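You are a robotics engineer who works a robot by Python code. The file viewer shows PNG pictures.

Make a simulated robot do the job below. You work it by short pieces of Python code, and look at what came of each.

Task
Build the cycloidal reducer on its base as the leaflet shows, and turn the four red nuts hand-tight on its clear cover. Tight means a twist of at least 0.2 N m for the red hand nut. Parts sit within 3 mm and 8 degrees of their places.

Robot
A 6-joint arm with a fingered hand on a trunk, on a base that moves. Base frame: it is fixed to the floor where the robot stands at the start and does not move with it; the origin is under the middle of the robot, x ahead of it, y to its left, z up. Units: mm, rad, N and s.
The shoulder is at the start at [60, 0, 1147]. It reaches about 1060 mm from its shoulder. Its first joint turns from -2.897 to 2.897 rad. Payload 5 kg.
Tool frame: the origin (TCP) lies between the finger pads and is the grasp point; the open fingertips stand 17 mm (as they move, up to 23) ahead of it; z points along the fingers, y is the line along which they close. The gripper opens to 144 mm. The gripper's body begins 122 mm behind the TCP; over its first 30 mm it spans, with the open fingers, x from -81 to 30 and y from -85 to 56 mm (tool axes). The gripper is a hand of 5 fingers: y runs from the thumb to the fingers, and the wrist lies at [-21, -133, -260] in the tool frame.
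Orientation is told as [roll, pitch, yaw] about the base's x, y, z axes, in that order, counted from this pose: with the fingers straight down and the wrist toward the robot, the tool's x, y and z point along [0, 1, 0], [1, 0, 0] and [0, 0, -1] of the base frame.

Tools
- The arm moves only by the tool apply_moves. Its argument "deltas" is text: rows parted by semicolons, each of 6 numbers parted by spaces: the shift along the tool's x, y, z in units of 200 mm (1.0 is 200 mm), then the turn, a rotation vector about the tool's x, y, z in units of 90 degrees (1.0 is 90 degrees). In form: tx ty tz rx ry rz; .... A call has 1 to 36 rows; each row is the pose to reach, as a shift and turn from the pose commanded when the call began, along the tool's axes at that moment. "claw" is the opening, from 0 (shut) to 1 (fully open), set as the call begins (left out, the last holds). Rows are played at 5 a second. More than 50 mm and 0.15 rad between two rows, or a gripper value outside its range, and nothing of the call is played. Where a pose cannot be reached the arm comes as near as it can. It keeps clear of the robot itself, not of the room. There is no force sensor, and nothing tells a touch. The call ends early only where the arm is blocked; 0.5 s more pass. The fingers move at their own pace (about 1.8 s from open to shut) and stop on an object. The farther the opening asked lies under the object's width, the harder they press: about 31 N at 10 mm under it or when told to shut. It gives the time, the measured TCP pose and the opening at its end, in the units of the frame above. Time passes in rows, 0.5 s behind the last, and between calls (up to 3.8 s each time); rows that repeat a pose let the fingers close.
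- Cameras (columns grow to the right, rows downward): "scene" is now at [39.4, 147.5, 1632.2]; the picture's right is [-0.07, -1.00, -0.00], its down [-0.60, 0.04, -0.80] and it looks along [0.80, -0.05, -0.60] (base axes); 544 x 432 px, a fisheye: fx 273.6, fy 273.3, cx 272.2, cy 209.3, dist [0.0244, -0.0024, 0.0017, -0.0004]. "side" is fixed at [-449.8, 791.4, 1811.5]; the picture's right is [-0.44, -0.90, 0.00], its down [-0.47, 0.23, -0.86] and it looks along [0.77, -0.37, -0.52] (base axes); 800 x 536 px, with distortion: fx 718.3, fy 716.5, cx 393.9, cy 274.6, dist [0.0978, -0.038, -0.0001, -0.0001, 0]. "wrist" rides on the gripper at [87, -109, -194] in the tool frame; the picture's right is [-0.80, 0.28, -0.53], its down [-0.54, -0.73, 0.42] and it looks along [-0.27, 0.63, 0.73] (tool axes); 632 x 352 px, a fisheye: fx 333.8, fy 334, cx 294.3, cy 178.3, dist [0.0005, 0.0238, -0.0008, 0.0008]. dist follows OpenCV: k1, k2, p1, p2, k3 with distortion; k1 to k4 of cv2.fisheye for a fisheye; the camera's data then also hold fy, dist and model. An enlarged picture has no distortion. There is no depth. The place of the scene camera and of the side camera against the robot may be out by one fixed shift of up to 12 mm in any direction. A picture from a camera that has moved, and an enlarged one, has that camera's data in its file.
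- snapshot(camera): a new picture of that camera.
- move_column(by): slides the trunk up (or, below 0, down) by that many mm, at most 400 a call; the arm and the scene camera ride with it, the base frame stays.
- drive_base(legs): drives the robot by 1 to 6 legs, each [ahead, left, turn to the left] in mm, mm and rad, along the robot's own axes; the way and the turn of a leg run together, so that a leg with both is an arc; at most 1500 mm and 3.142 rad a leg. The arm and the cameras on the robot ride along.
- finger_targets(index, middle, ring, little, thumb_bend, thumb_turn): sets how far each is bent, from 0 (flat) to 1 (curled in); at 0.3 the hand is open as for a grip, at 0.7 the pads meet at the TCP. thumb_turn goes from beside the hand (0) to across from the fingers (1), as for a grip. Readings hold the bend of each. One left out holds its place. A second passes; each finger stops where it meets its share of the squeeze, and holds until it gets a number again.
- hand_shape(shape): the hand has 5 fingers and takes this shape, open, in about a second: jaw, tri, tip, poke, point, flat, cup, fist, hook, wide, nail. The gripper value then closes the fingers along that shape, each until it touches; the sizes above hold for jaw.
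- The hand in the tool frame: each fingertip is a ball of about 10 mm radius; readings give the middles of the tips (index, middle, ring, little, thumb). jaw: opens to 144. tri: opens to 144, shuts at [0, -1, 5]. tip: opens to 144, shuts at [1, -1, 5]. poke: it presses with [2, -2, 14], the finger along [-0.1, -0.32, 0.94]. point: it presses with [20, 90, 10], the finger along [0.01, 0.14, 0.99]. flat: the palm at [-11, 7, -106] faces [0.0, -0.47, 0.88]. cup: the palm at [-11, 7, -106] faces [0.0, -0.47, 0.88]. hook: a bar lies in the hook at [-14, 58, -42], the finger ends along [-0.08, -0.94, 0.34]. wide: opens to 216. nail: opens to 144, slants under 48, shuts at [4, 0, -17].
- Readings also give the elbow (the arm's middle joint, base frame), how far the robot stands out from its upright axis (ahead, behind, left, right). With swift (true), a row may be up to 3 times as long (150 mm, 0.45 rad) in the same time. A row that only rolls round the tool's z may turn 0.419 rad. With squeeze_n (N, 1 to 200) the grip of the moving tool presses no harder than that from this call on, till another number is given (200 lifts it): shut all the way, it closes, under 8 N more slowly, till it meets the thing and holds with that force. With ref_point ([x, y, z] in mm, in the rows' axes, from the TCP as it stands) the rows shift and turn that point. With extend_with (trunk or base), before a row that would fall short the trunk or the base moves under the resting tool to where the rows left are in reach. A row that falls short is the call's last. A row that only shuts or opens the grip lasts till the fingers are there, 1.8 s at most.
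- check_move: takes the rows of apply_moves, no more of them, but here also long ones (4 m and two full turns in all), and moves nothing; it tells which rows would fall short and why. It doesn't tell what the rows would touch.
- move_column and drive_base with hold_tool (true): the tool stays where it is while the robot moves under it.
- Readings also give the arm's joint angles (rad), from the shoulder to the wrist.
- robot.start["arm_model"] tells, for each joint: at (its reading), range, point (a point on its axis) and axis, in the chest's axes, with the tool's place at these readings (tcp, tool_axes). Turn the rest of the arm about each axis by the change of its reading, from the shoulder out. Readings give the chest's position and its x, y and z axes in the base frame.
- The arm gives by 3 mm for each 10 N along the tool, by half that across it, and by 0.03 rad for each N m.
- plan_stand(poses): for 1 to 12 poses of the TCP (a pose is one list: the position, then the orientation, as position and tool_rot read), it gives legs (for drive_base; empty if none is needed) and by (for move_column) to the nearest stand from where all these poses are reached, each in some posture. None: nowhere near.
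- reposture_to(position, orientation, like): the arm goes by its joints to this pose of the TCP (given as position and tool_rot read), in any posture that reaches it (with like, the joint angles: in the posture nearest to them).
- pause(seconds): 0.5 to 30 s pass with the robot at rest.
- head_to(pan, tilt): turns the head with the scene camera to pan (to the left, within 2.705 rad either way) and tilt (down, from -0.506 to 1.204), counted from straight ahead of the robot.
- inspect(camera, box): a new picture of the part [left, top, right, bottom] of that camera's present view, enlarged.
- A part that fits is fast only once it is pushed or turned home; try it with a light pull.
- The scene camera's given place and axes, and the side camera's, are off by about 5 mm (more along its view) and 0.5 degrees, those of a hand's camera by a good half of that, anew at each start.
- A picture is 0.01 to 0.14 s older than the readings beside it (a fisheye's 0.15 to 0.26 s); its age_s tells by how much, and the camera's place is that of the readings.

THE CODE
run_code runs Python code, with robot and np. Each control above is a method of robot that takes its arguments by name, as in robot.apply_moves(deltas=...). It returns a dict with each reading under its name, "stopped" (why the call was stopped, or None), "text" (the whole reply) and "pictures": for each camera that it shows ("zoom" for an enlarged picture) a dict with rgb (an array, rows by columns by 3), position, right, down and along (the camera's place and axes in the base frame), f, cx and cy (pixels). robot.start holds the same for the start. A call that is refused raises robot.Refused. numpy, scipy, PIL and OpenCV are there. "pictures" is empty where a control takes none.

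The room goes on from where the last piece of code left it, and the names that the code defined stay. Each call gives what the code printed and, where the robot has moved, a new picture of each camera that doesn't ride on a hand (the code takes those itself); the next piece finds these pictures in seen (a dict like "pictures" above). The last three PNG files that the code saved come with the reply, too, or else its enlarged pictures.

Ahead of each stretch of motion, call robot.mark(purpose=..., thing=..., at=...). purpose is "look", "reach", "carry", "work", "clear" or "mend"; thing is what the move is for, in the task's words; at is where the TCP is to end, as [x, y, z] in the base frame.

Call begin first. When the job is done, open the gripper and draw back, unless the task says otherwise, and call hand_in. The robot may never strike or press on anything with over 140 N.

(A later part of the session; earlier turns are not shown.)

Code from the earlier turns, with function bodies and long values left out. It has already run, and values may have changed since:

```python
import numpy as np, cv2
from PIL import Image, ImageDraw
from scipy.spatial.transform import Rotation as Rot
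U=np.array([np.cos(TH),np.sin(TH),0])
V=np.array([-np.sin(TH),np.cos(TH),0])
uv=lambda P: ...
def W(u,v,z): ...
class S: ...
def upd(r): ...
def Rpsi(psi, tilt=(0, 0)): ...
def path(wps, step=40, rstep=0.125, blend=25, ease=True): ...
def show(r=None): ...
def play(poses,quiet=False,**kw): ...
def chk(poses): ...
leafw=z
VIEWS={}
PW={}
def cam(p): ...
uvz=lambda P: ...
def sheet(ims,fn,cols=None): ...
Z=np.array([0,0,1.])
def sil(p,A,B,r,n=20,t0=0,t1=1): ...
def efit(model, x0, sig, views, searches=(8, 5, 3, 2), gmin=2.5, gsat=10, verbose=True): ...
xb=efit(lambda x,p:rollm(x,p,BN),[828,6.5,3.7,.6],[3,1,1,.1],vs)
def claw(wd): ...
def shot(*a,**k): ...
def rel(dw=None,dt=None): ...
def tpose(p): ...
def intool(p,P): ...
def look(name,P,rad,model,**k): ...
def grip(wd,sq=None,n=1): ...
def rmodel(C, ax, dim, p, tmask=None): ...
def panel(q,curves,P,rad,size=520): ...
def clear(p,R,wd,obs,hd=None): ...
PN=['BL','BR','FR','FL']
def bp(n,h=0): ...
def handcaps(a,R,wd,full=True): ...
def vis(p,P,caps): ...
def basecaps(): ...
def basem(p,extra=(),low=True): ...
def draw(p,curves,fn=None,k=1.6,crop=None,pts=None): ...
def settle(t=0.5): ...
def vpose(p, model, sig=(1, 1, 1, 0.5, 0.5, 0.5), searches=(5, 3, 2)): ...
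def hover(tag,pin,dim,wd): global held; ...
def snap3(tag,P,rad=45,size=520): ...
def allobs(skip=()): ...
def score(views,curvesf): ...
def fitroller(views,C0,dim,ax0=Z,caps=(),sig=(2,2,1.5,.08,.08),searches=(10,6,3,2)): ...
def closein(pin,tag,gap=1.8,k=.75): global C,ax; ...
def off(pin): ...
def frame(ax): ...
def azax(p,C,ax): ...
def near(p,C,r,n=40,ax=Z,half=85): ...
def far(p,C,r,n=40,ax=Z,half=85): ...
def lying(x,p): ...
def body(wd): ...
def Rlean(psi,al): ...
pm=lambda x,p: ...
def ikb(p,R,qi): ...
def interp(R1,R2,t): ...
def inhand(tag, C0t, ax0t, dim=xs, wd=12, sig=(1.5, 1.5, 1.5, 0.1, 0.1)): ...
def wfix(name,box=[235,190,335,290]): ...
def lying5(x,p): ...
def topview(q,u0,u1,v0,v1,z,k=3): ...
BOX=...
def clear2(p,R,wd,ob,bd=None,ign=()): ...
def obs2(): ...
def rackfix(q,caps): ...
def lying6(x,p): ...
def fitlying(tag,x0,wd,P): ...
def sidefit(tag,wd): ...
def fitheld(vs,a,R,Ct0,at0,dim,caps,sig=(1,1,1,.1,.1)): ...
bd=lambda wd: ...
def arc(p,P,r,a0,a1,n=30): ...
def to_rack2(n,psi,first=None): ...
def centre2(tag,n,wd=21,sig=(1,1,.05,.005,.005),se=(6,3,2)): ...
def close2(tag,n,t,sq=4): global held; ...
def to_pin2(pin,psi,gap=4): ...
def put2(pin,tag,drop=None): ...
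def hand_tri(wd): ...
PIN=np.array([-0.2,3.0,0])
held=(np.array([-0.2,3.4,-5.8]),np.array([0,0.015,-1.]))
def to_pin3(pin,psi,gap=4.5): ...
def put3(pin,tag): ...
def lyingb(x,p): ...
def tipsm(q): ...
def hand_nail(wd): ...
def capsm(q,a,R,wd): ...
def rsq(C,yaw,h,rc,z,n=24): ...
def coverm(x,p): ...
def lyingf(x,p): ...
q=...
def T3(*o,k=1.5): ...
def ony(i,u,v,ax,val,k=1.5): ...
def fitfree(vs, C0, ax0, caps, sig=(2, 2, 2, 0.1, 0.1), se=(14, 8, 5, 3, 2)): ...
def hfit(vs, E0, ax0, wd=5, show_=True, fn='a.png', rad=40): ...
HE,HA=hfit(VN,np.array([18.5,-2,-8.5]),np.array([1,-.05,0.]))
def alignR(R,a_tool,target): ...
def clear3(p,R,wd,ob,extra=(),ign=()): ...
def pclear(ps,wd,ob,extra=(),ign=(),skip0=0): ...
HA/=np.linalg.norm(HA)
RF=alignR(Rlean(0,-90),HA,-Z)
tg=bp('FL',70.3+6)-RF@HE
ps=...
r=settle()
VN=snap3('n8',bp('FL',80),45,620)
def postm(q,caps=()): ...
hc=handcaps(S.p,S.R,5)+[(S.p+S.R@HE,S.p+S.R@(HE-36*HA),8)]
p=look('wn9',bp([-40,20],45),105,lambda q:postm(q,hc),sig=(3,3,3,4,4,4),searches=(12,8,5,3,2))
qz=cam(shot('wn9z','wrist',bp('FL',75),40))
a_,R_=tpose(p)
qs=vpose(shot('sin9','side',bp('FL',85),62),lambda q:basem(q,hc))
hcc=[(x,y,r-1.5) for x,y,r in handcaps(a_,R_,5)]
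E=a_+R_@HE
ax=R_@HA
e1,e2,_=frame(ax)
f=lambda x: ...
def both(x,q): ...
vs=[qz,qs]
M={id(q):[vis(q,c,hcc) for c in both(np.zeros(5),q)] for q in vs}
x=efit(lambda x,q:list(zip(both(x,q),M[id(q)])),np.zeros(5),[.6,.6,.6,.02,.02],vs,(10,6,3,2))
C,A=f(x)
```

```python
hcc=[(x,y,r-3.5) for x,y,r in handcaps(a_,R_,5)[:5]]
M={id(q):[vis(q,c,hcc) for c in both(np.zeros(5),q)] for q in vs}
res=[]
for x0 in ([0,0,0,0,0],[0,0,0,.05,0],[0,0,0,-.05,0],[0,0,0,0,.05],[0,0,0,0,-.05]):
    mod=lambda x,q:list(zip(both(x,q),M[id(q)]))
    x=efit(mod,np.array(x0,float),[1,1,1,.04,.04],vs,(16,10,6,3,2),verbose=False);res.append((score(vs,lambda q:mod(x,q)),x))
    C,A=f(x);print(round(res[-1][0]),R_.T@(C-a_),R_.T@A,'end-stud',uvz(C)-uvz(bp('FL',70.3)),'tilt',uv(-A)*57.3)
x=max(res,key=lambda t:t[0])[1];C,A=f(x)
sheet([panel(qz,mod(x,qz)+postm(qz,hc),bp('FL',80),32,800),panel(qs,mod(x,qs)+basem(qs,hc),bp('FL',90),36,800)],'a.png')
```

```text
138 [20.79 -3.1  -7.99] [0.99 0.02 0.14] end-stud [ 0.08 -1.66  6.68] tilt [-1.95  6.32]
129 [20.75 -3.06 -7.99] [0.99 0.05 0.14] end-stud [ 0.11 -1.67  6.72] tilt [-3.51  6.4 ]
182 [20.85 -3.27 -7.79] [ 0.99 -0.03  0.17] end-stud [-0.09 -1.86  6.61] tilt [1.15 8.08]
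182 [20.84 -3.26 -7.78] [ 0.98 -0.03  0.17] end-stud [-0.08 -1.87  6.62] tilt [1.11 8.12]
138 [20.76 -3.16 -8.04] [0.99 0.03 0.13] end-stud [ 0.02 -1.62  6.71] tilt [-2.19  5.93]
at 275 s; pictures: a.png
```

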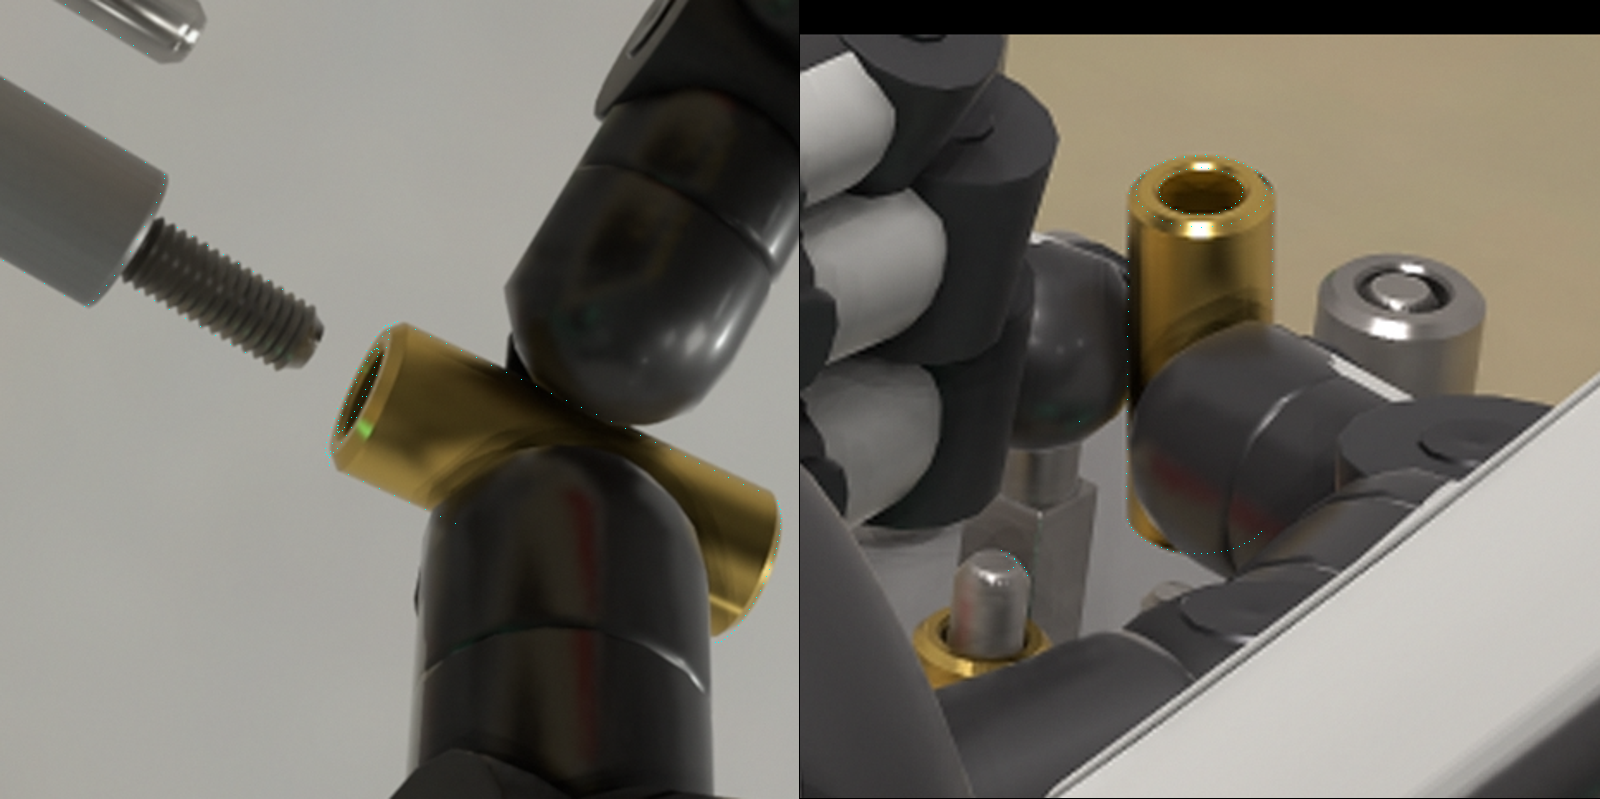

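```python
HE,HA=R_.T@(C-a_),R_.T@A
Rt=alignR(R_,HA,-Z);at=bp('FL',70.3+2.5)-Rt@HE
cR=Rt@R_.T@S.cR;cp=S.cp+(at-a_)
play(path([(cp,cR)],step=4,rstep=.05));settle();show()
hc=handcaps(S.p,S.R,5)+[(S.p+S.R@HE,S.p+S.R@(HE-36*HA),8)]
p=look('wn10',bp([-40,20],45),105,lambda q:postm(q,hc),sig=(3,3,3,4,4,4),searches=(12,8,5,3,2))
qz=cam(shot('wn10z','wrist',bp('FL',75),40));a_,R_=tpose(p)
qs=vpose(shot('sin10','side',bp('FL',85),62),lambda q:basem(q,hc));print(qs['shift'])
hcc=[(x,y,r-3.5) for x,y,r in handcaps(a_,R_,5)[:5]]
E=a_+R_@HE;ax=R_@HA;e1,e2,_=frame(ax);vs=[qz,qs];M={id(q):[vis(q,c,hcc) for c in both(np.zeros(5),q)] for q in vs}
x=efit(mod,np.zeros(5),[.6,.6,.6,.02,.02],vs,(8,6,3,2));C,A=f(x)
print('end in tool',R_.T@(C-a_),R_.T@A,'end-stud',uvz(C)-uvz(bp('FL',70.3)),'tilt',uv(-A)*57.3)
sheet([panel(qz,mod(x,qz)+postm(qz,hc),bp('FL',78),32,800),panel(qs,mod(x,qs)+basem(qs,hc),bp('FL',86),36,800)],'a.png')
```

```text
t 276.4 uvz [ 675.89 -417.93  923.6 ] psi -0.00 rp [-80.04  -1.66] err [-2.08 -2.39  0.21] w 5.2 stop None q [-0.463, 0.003, 0.0, 2.389, -2.108, 1.616, 0.463] chest [249.3, -265.2, 906.0]
t 276.9 uvz [ 677.48 -416.29  923.8 ] psi -0.00 rp [-79.93  -1.66] err [-0.98 -0.39  0.41] w 5.2 stop None q [-0.464, 0.005, 0.0, 2.388, -2.107, 1.616, 0.464] chest [249.3, -265.2, 906.0]
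wn10 med 0.33 inl 280/358
true [ 677.73 -417.17  924.68] true-cmd [-0.8  -1.    1.29  4.35 -0.54  5.53] read-cmd [-1.05 -0.12  0.41] camread-cmd [ 0.02 -0.37 -0.15]
[-0.02 -0.  ]
wn10z med 0.75 inl 97/174; sin10 med 0.64 inl 77/174
end in tool [20.75 -3.09 -7.34] [ 0.99 -0.05  0.16] end-stud [-0.54 -0.71  2.22] tilt [ 0.96 -0.88]
at 277 s; pictures: scene, side, a.png
```

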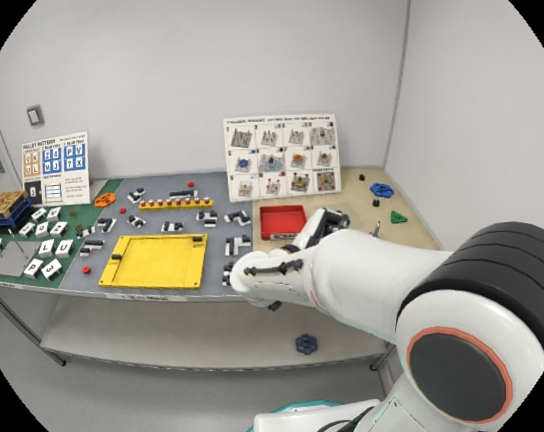

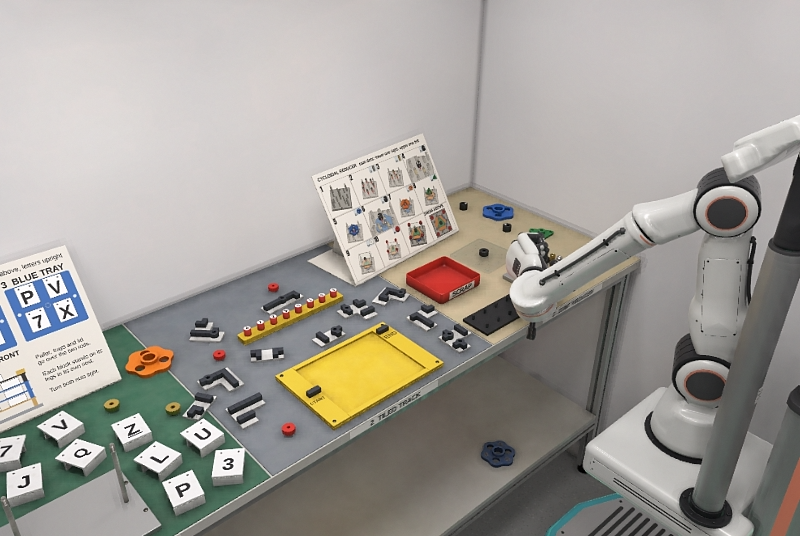

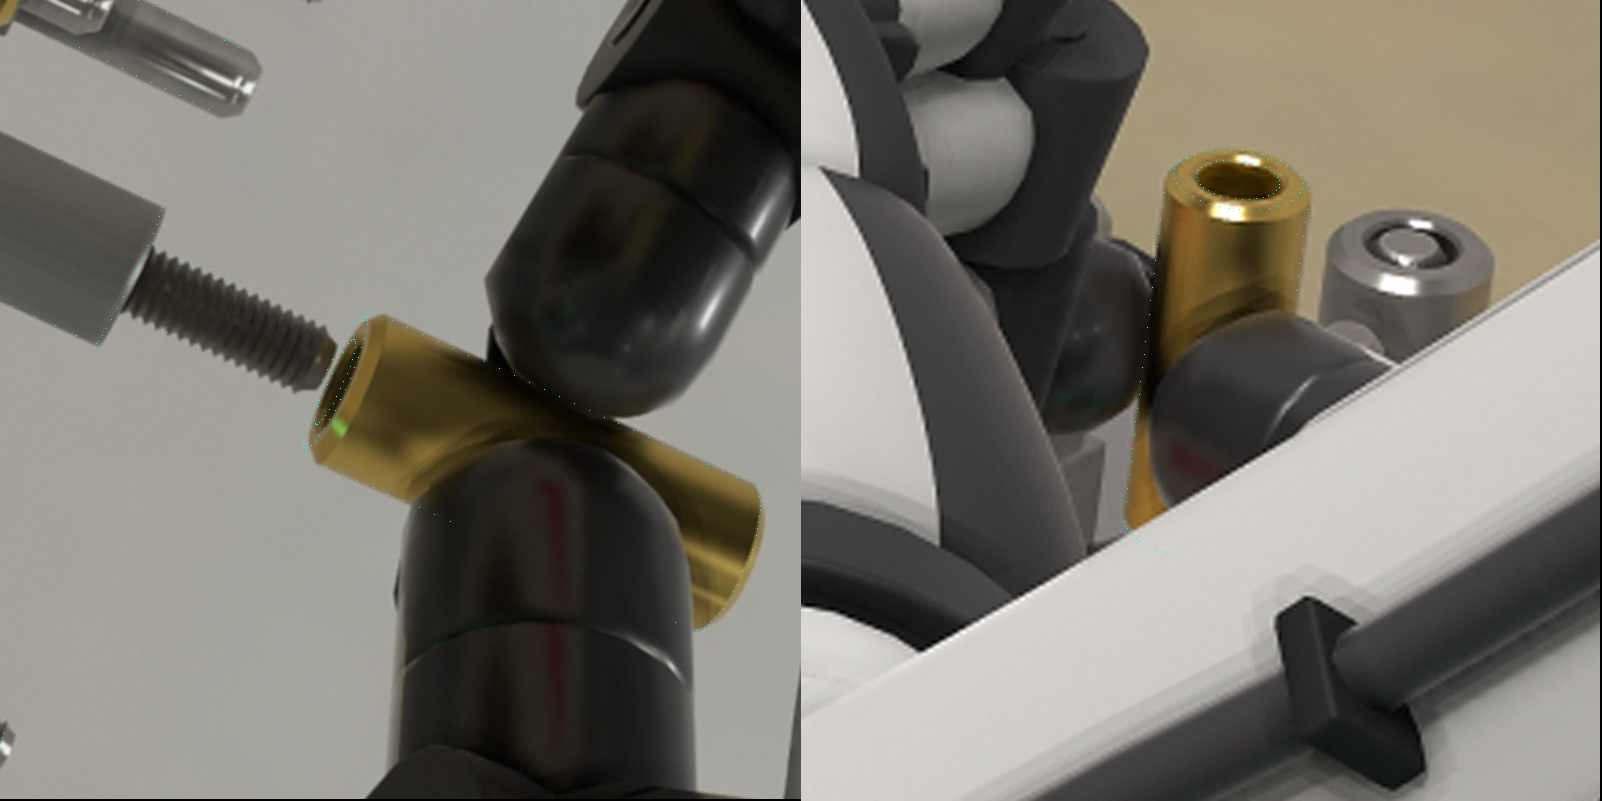

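```python
d=W(.65,.75,0)
play([(rel(d-Z*1),S.cR),(rel(d-Z*3),S.cR),(rel(d-Z*6),S.cR),(rel(d-Z*10),S.cR),(rel(d-Z*14),S.cR),(rel(d-Z*16),S.cR)]);r=settle();show();print(r['fingertips'])
VN=snap3('n11',bp('FL',70),40,620)
```

```text
t 278.3 uvz [ 678.15 -416.47  908.9 ] psi -0.12 rp [-80.04  -1.66] err [-0.71 -1.28  1.51] w 5.2 stop None q [-0.464, 0.044, 0.0, 2.393, -2.119, 1.62, 0.508] chest [249.2, -265.1, 906.0]
t 278.8 uvz [ 678.15 -416.47  909.  ] psi -0.00 rp [-79.93  -1.66] err [-0.71 -1.28  1.61] w 5.2 stop None q [-0.464, 0.044, 0.0, 2.393, -2.117, 1.62, 0.508] chest [249.2, -265.1, 906.0]
[[4.9, 10.7, -16.5], [-11.5, -4.0, -80.6], [-36.1, -8.4, -90.3], [-52.0, -8.0, -98.3], [3.3, -15.2, -18.3]]
at 279 s; pictures: scene, side, a.png
```

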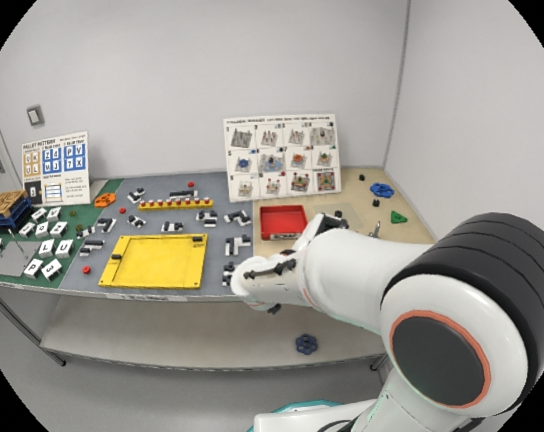

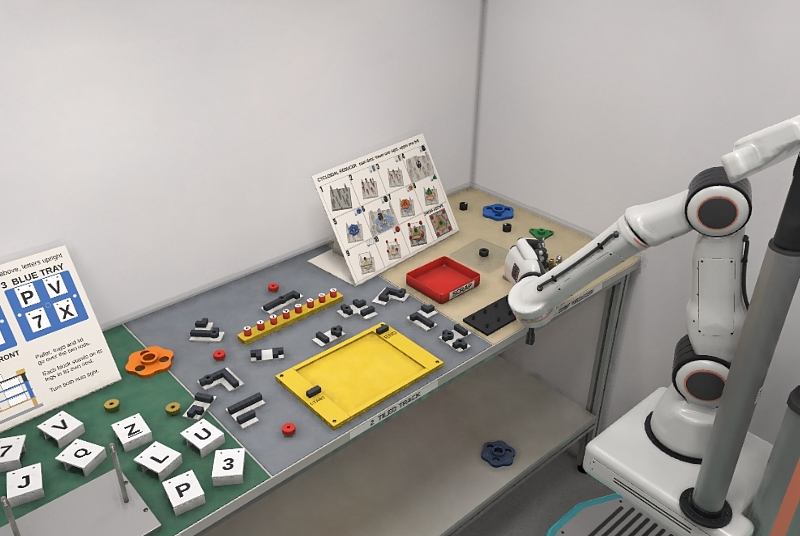

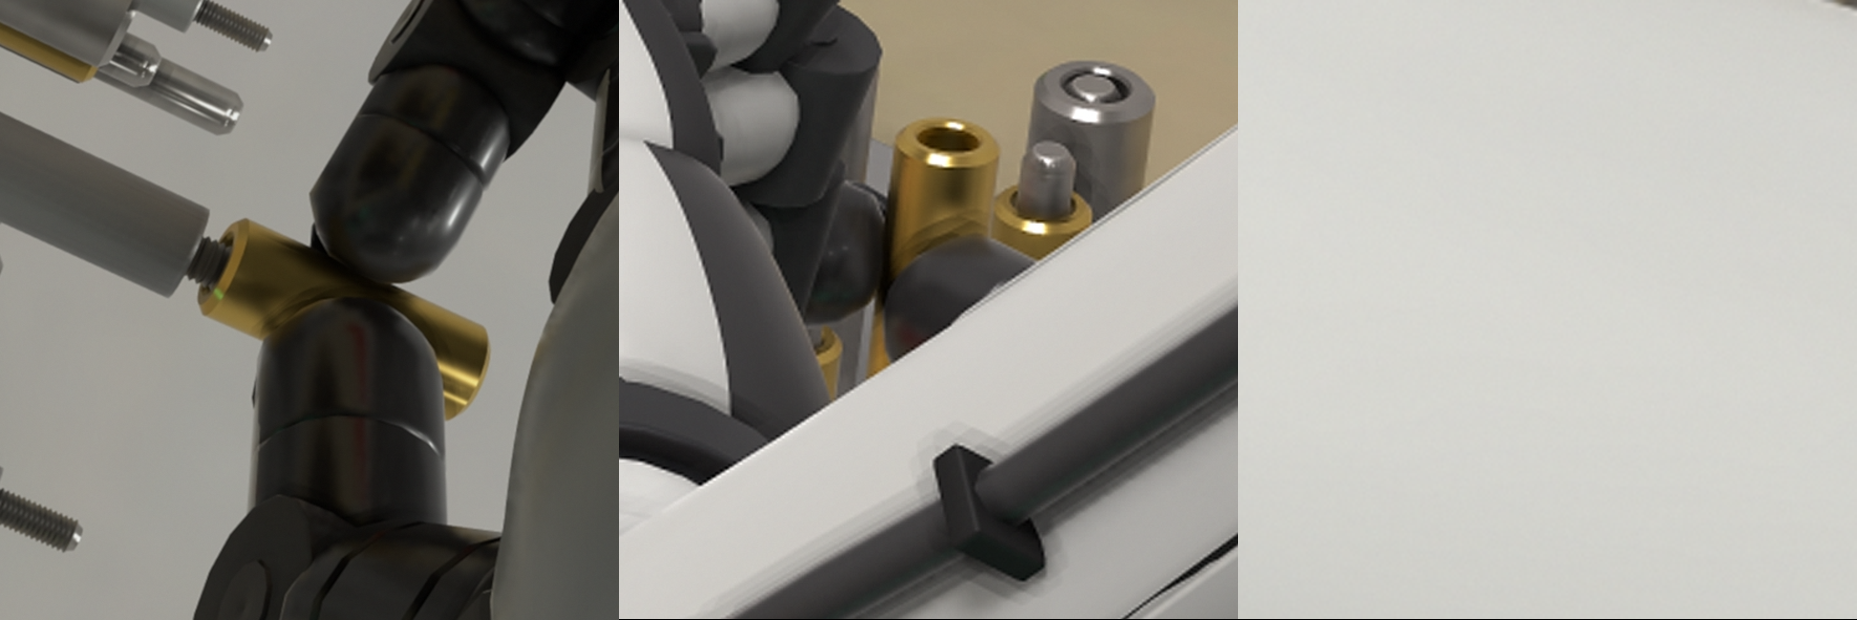

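```python
print(held,PIN)
robot.mark(purpose='clear',thing='brass bush',at=bp('FL',122).tolist())
grip(26,200)
R=Rpsi(-68);top=bp('FL',90);PW['B1']=top
hv=top-R@np.array(PIN)+Z*32
ps=path([(rel(dt=[0,0,-22]),S.cR),(hv+V*25+Z*8,Rlean(-25,-50)),(hv,R)],step=25,rstep=.12,blend=12)
ob=obs2();ob['B1']=(top,6.5,923);print(len(ps),pclear(ps,26,ob,skip0=1));chk(ps)
play(ps);r=upd(robot.hand_shape(shape='tri'));hand=hand_tri;print(r['fingertips'])
VN=snap3('n12',bp('FL',75),40,620)
```

```text
(array([-0.42,  2.46, -6.34]), array([ 0.01, -0.01, -1.  ])) [-0.2  3.   0. ]
t 280.5 uvz [ 678.51 -416.67  909.  ] psi -0.00 rp [-79.93  -1.66] err [-0.31 -1.38  1.61] w 25.8 stop None q [-0.463, 0.044, 0.0, 2.393, -2.119, 1.62, 0.508] chest [249.3, -265.1, 906.0]
[3.1, 24.5, -14.7] [3.1, -24.9, -17.9]
18 (np.float64(13.7), 'B1', 3, 1, array([ 679., -393.,  915.]))
every row is in reach
fingertips at the last pose, as now bent (base frame): [[773.0, -230.0, 970.0], [743.0, -216.0, 1023.0], [721.0, -226.0, 1035.0], [708.0, -235.0, 1044.0], [743.0, -191.0, 973.0]]
t 285.2 uvz [ 673.24 -402.18  954.4 ] psi -68.01 rp [-0.06  0.17] err [-1.66  0.14 -0.53] w 25.8 stop None q [-0.087, -0.206, 0.0, 1.983, -1.077, 1.459, 1.04] chest [249.3, -265.4, 906.0]
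[[11.3, 79.2, 5.4], [-12.5, 76.2, 5.8], [-35.6, -10.2, -78.9], [-51.6, -12.2, -88.5], [0.9, -81.6, 3.7]]
at 286 s; pictures: scene, side, a.png
```

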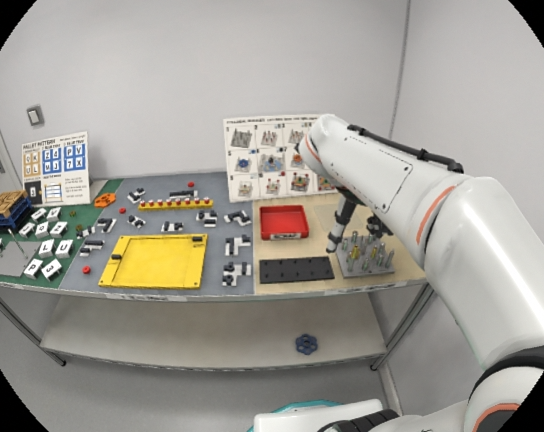

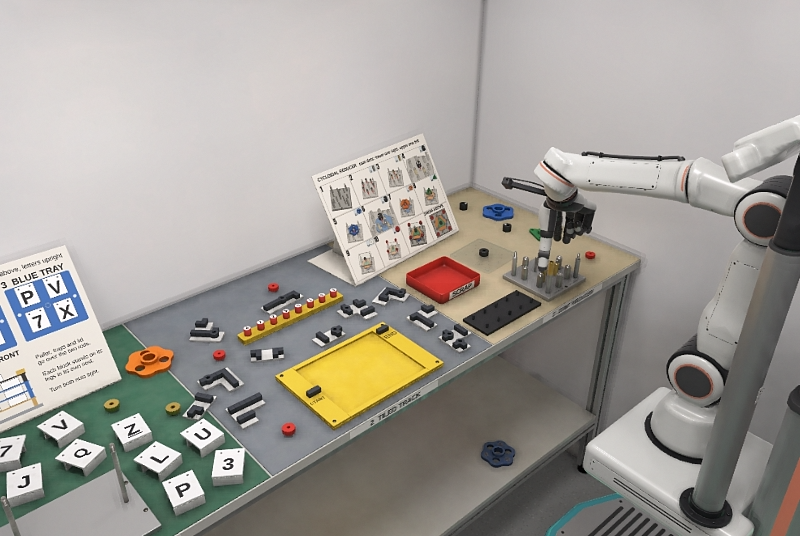

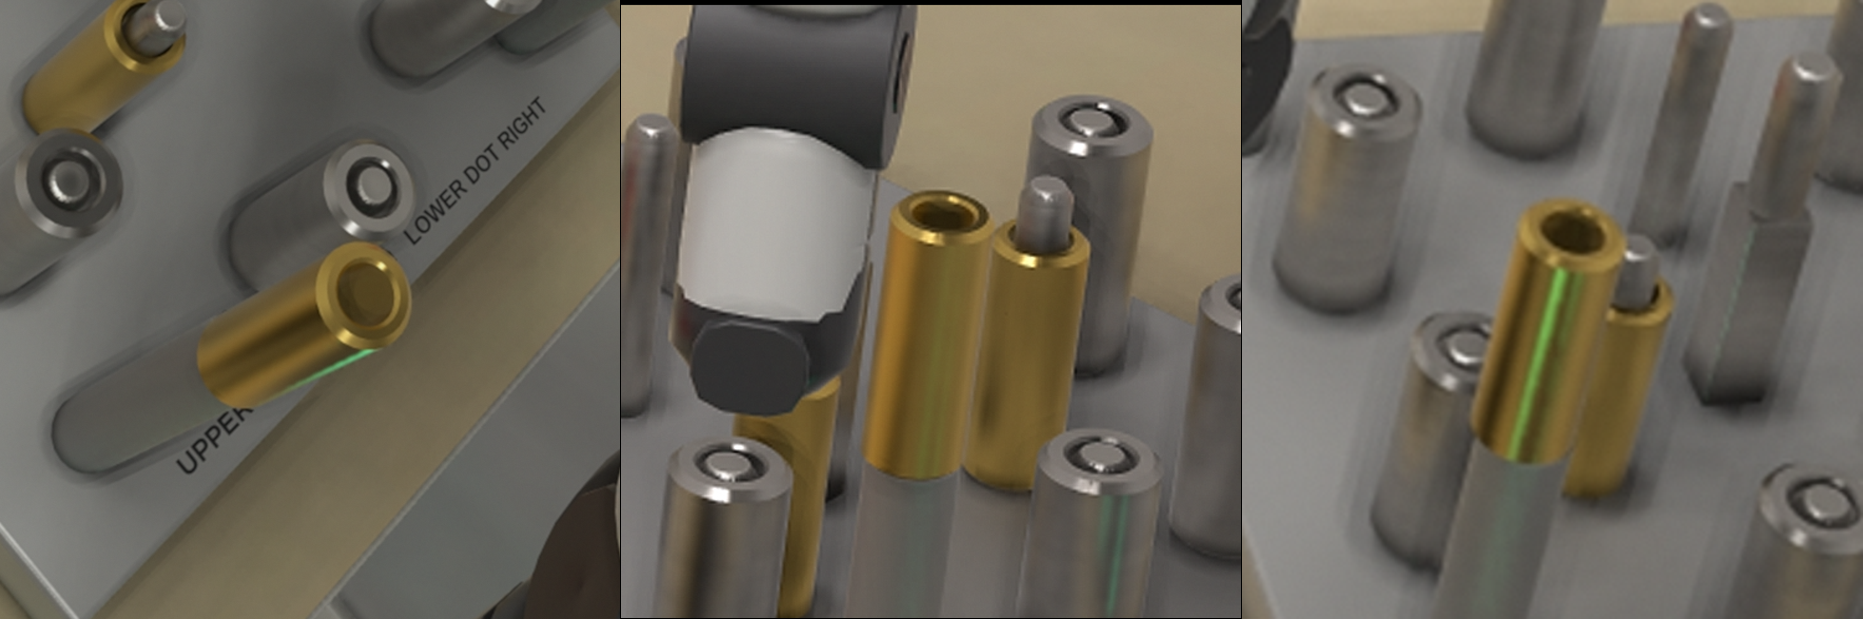

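```python
hc=handcaps(S.p,S.R,130)+[(top,top-36*Z,8)]
p=look('wn13',bp([-20,20],35),95,lambda q:basem(q,hc));a_,R_=tpose(p)
tg=top-R_@np.array([-.2,3.,-5.3])+(S.cp-a_)
robot.mark(purpose='mend',thing='brass bush',at=tg.tolist())
play(path([(np.r_[tg[:2],S.cp[2]-6],S.cR),(tg,S.cR)],step=5,blend=3),claw=claw(15));r=settle();show();print(r['fingertips'])
def centre3(tag,top,wd):
    hc=handcaps(S.p,S.R,wd)
    p=look('w'+tag,top+S.R@np.array([15,15,35]),90,lambda q:basem(q,hc+[(top,top-36*Z,8)]));q=cam(shot('wz'+tag,'wrist',top-Z*10,32))
    C,ax=fitroller([q],top,xb,Z,[(x,y,r-2) for x,y,r in hc],sig=(1,1,.05,.005,.005),searches=(6,3,2));t=intool(p,C);print('moved',uvz(C)-uvz(top),'in tool',t)
    draw(q,rmodel(C,ax,xb,q),'a.png',.8);return t
t=centre3('n14',top,15)
```

```text
wn13 med 0.48 inl 262/416
true [ 674.88 -402.48  954.81] true-cmd [ 0.07  0.27 -0.12 -0.82 -0.34  0.25] read-cmd [-1.47  0.55 -0.53] camread-cmd [-0.53  0.27  0.13]
t 288.4 uvz [ 673.33 -403.76  916.9 ] psi -68.01 rp [-0.06  0.17] err [-1.17 -1.08 -0.85] w 17.0 stop None q [-0.086, -0.188, 0.0, 2.059, -1.065, 1.367, 1.134] chest [249.3, -265.4, 906.0]
t 288.9 uvz [ 673.33 -403.76  917.  ] psi -68.01 rp [-0.06  0.17] err [-1.17 -1.08 -0.75] w 15.1 stop None q [-0.086, -0.188, 0.0, 2.059, -1.065, 1.367, 1.134] chest [249.3, -265.4, 906.0]
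[[11.8, 16.9, 6.6], [-13.0, 18.5, 4.3], [-34.8, -10.0, -77.8], [-52.4, -11.0, -88.6], [-0.1, -18.5, 3.3]]
wn14 med 0.43 inl 197/348
true [ 674.66 -403.26  917.67] true-cmd [-0.08 -0.24 -0.07 -1.71  0.23  0.22] read-cmd [-1.41 -0.74 -0.75] camread-cmd [ 0.48 -1.07  1.03]
wzn14 med 0.86 inl 81/174
moved [-0.33  1.22 -0.01] in tool [ 0.28  1.34 -5.25]
at 289 s; pictures: scene, side, a.png
```

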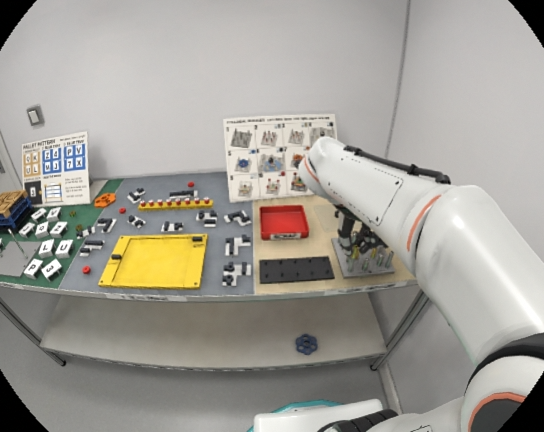

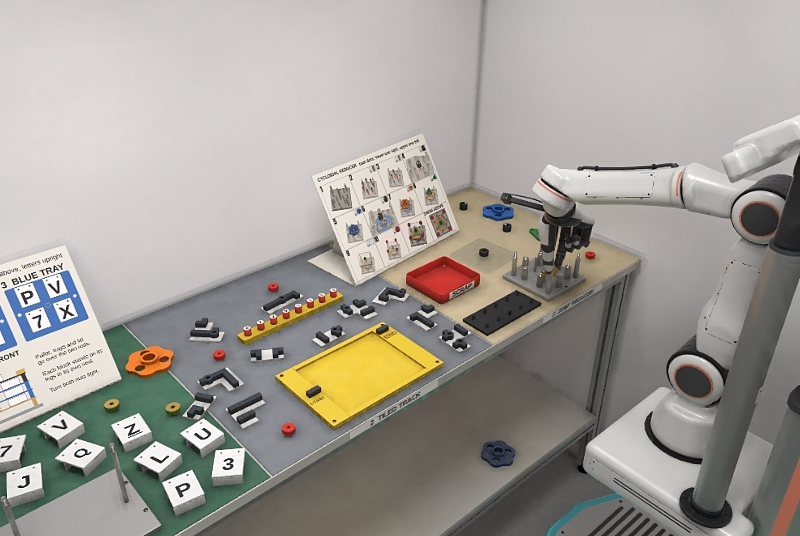

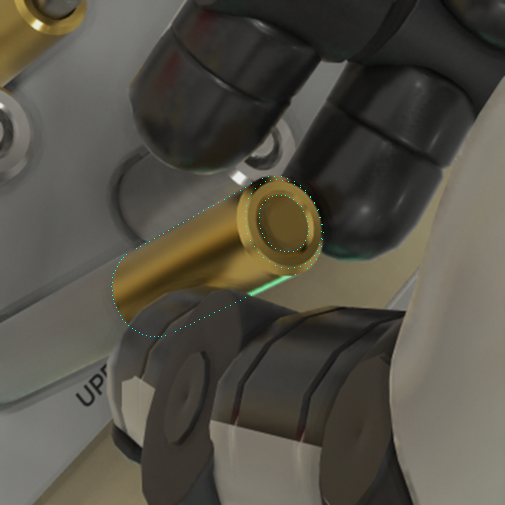

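```python
grip(0,4,3)
Image.fromarray(wfix('kn3')['rgb']).resize((420,420)).save('b.png')
robot.mark(purpose='carry',thing='brass bush',at=bp('I0',40).tolist())
play(path([(rel(Z*23),S.cR)],step=7));r=settle();show();print(r['fingertips'])
Image.fromarray(wfix('kn4')['rgb']).resize((420,420)).save('c.png')
VN=snap3('n15',top+Z*8,40,520)
```

```text
t 290.4 uvz [ 673.33 -403.76  916.9 ] psi -68.01 rp [-0.06  0.17] err [-1.17 -1.08 -0.85] w 3.4 stop None q [-0.086, -0.188, 0.0, 2.059, -1.065, 1.367, 1.134] chest [249.3, -265.4, 906.0]
[11.8, 8.8, 6.1] [-0.3, -13.0, 4.0]
t 291.7 uvz [ 673.85 -402.97  940.5 ] psi -68.01 rp [0.06 0.17] err [-0.87 -0.18 -0.25] w 2.2 stop None q [-0.087, -0.199, 0.0, 2.011, -1.072, 1.424, 1.075] chest [249.3, -265.4, 906.0]
t 292.2 uvz [ 673.95 -402.99  940.2 ] psi -68.01 rp [-0.06  0.17] err [-0.77 -0.18 -0.55] w 2.2 stop None q [-0.087, -0.199, 0.0, 2.011, -1.072, 1.424, 1.075] chest [249.3, -265.4, 906.0]
[[13.6, 9.0, 6.0], [-13.1, 11.4, 5.3], [-35.9, -8.0, -87.2], [-51.8, -9.8, -95.9], [-0.3, -13.0, 4.0]]
at 292 s; pictures: scene, side, b.png, c.png, a.png
```

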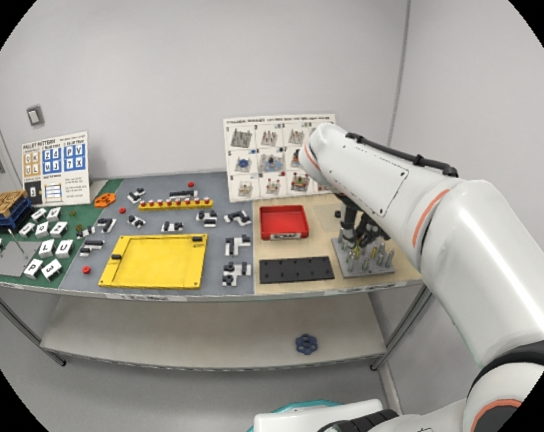

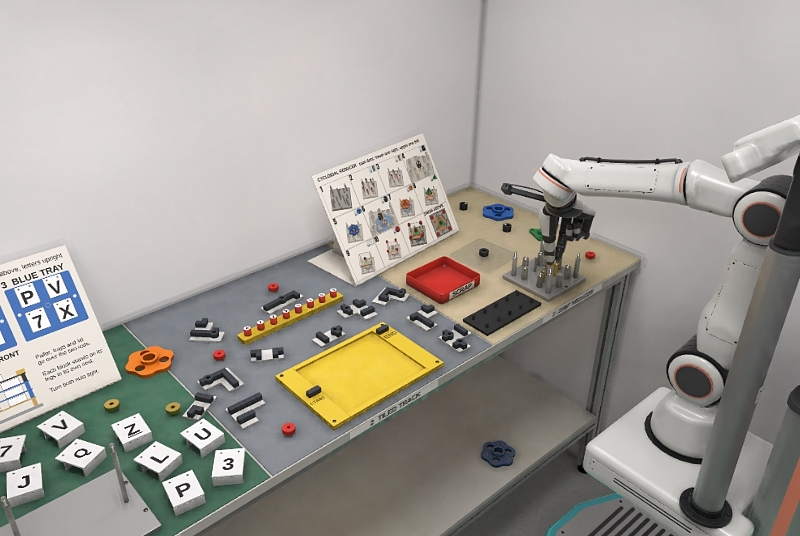

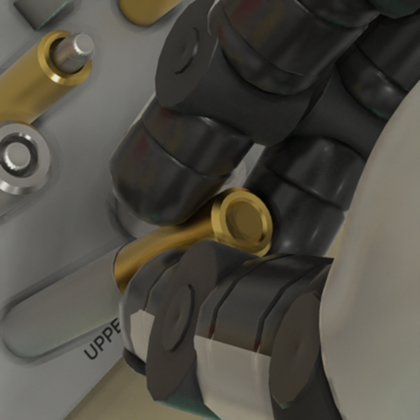

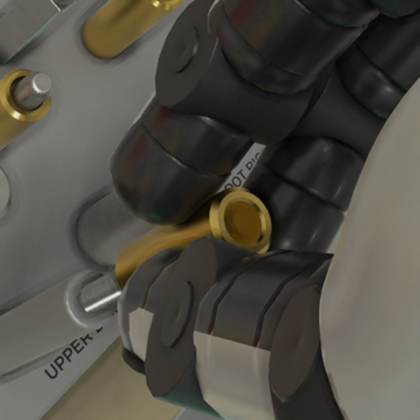

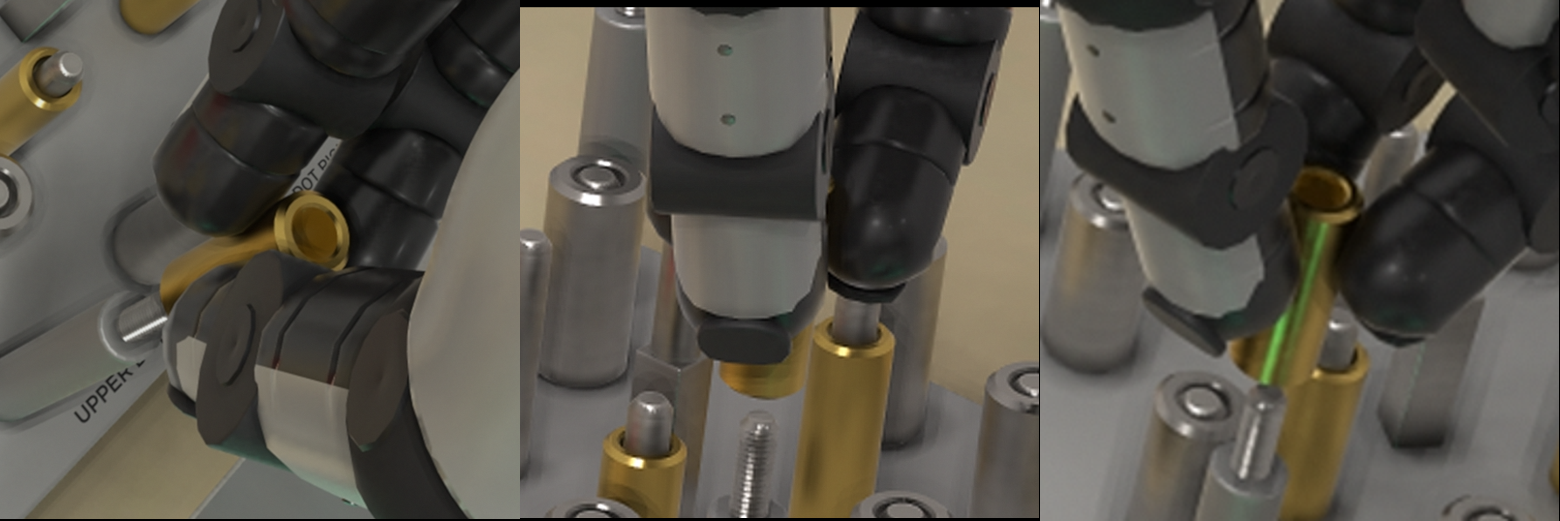

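```python
held=(np.array([0,2.6,-5.2]),np.array([0,0,-1.]))
to_pin3('I0',-68,gap=4)
C,ax=hover('i0a','I0',xb,2)
```

```text
clear (np.float64(4.7), 'FLs', 12, array([ 680., -406.,  940.]))
t 295.1 uvz [ 760.32 -460.32  911.9 ] psi -67.90 rp [-0.06  0.17] err [-0.27 -1.61  0.97] w 2.2 stop None q [0.054, 0.054, 0.0, 1.822, -1.019, 1.257, 1.061] chest [249.6, -265.5, 906.0]
wi0a med 0.41 inl 125/280
true [ 762.01 -459.96  910.8 ] true-cmd [ 1.01 -1.12 -0.13 -0.67  0.49  0.52] read-cmd [-0.69 -1.48  0.97] camread-cmd [ 0.44 -1.69  0.02]
shifts [array([-0.37, -0.06]), array([-0.41, -0.3 ])]
wzi0a med 0.85 inl 78/174; sii0a med 0.66 inl 49/174; sci0a med 0.68 inl 84/174
tool top [-0.36  2.12 -5.84] bottom [-0.31  2.11 30.16] tilt deg [-0.03 -0.02] bottom-pin [ 0.52 -0.8   4.5 ]
at 295 s; pictures: scene, side, a.png
```

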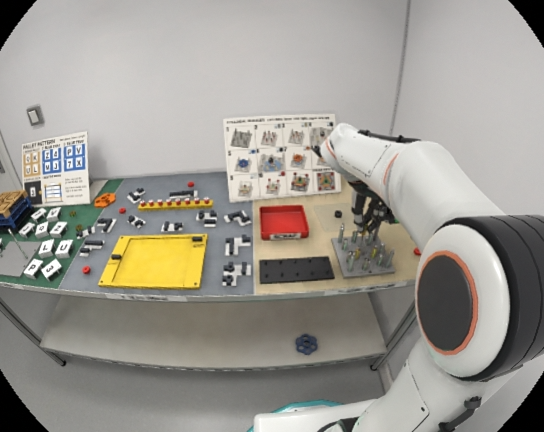

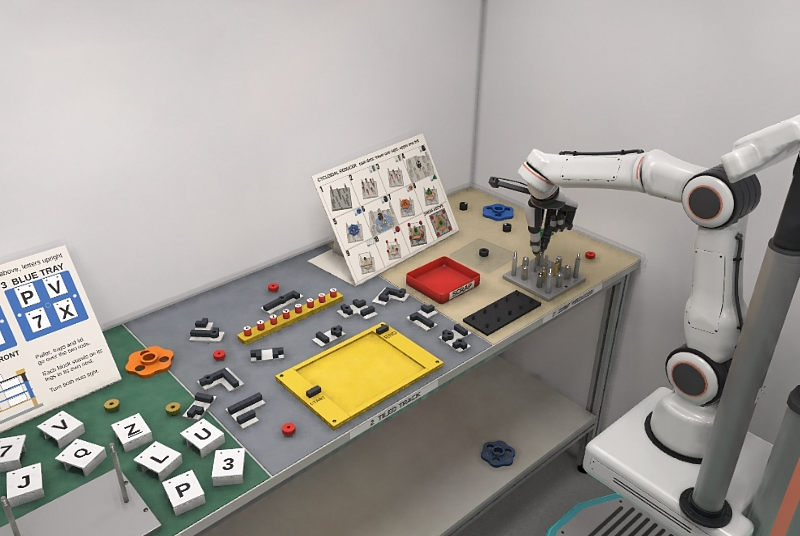

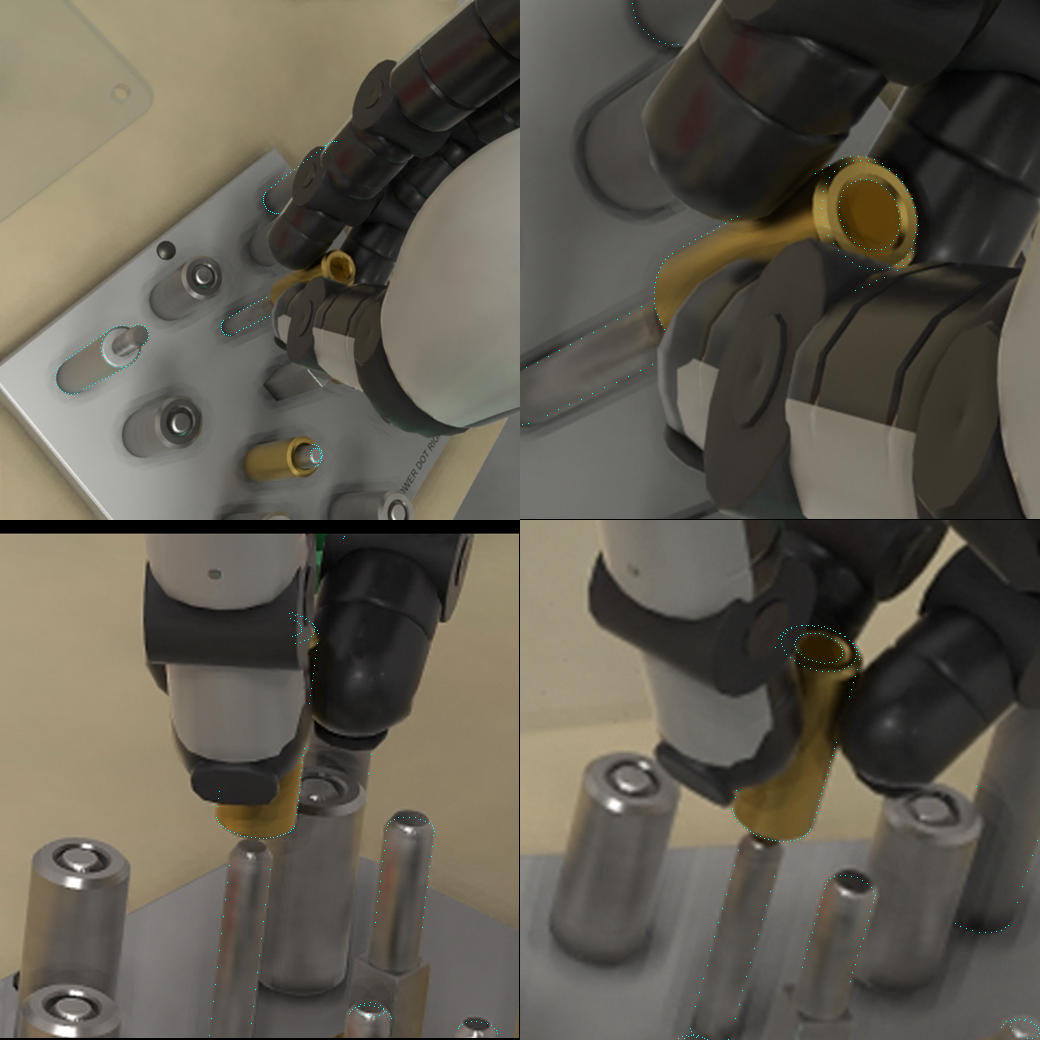

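```python
put3('I0','i0a')
```

```text
release height 7 (np.float64(2.7), 'R6', 0)
clear (np.float64(3.4), 'R6', 0)
t 297.0 uvz [ 760.78 -461.28  870.8 ] psi -68.01 rp [-0.06  0.17] err [ 1.12 -3.06 -0.43] w 2.2 stop None q [0.052, 0.084, 0.0, 1.888, -1.026, 1.169, 1.161] chest [249.7, -265.5, 906.0]
t 298.5 uvz [ 760.16 -459.76  871.1 ] psi -67.90 rp [-0.06  0.17] err [ 0.12 -1.76 -0.13] w 11.5 stop None q [0.052, 0.082, 0.0, 1.89, -1.026, 1.168, 1.162] chest [249.6, -265.4, 906.0]
[12.9, 14.6, 5.6] [-0.4, -16.5, 4.6]
at 299 s; pictures: scene, side, c.png, b.png
```

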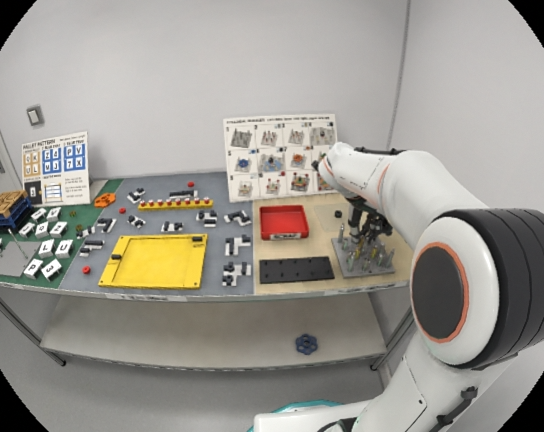

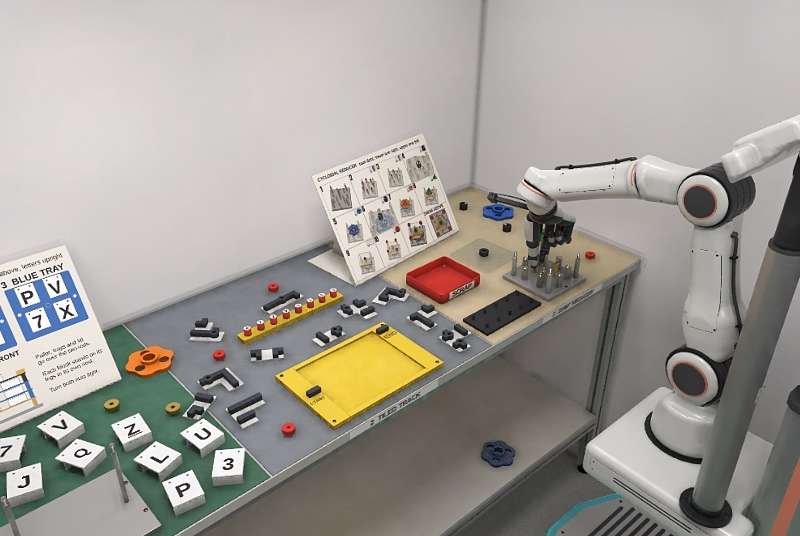

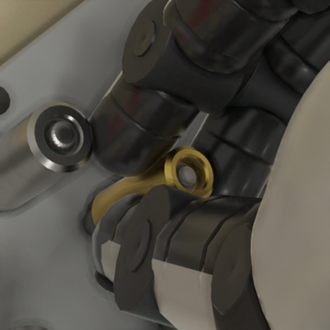

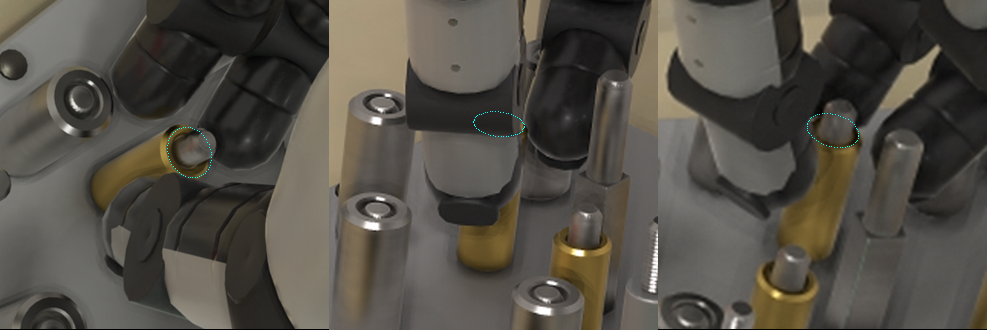

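```python
print(list(VIEWS.keys())[:60])
q=VIEWS['leafw'];print(q['rgb'].shape);Image.fromarray(q['rgb']).resize((q['rgb'].shape[1]*2,q['rgb'].shape[0]*2),Image.LANCZOS).save('a.png')
vs=[cam(shot('sicam','side',W(1080,-630,830),130))]
draw(vs[0],[],'b.png',2)
```

```text
['w1b', 'w1r', 'c1b', 's0b', 's0r', 's0f', 's0l', 'c0b', 'c0r', 'c0f', 'c0l', 'c1r', 'c1f', 'c1l', 'wi1', 'ci1', 'si1', 'ct1', 'st1', 'hs', 'hc', 'w2r', 's2', 'c2', 'w3', 's3', 'w3b', 's3b', 'w4', 'w5', 's5', 'c5', 'w6', 'wz6', 'si6', 'sc6', 'w7', 'wz7', 'si7', 'sc7', 'w8', 'wz8', 'si8', 'sc8', 'wr9', 'si9', 'sc9', 'w10', 'w11', 'wz11', 'si11', 'sc11', 'wr12', 'si12', 'sc12', 'w13a', 'w13b', 'wz13b', 'si13b', 'sc13b']
Traceback (most recent call last):
  File "code125", line 2, in <module>
    q=VIEWS['leafw'];print(q['rgb'].shape);Image.fromarray(q['rgb']).resize((q['rgb'].shape[1]*2,q['rgb'].shape[0]*2),Image.LANCZOS).save('a.png')
      ~~~~~^^^^^^^^^
KeyError: 'leafw'
at 299 s; pictures: none, as the robot has not moved
```

```python
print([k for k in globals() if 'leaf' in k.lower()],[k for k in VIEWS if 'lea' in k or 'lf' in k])
q=leafw if isinstance(leafw,dict) else None
im=Image.fromarray(q['rgb']) if q else leafw
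print(im.size);im.resize((im.width*2,im.height*2),Image.LANCZOS).save('a.png')
vs=[cam(shot('sicam','side',W(1080,-630,830),130))]
draw(vs[0],[],'b.png',2)
```

```text
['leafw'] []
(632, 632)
at 299 s; pictures: a.png, b.png
```

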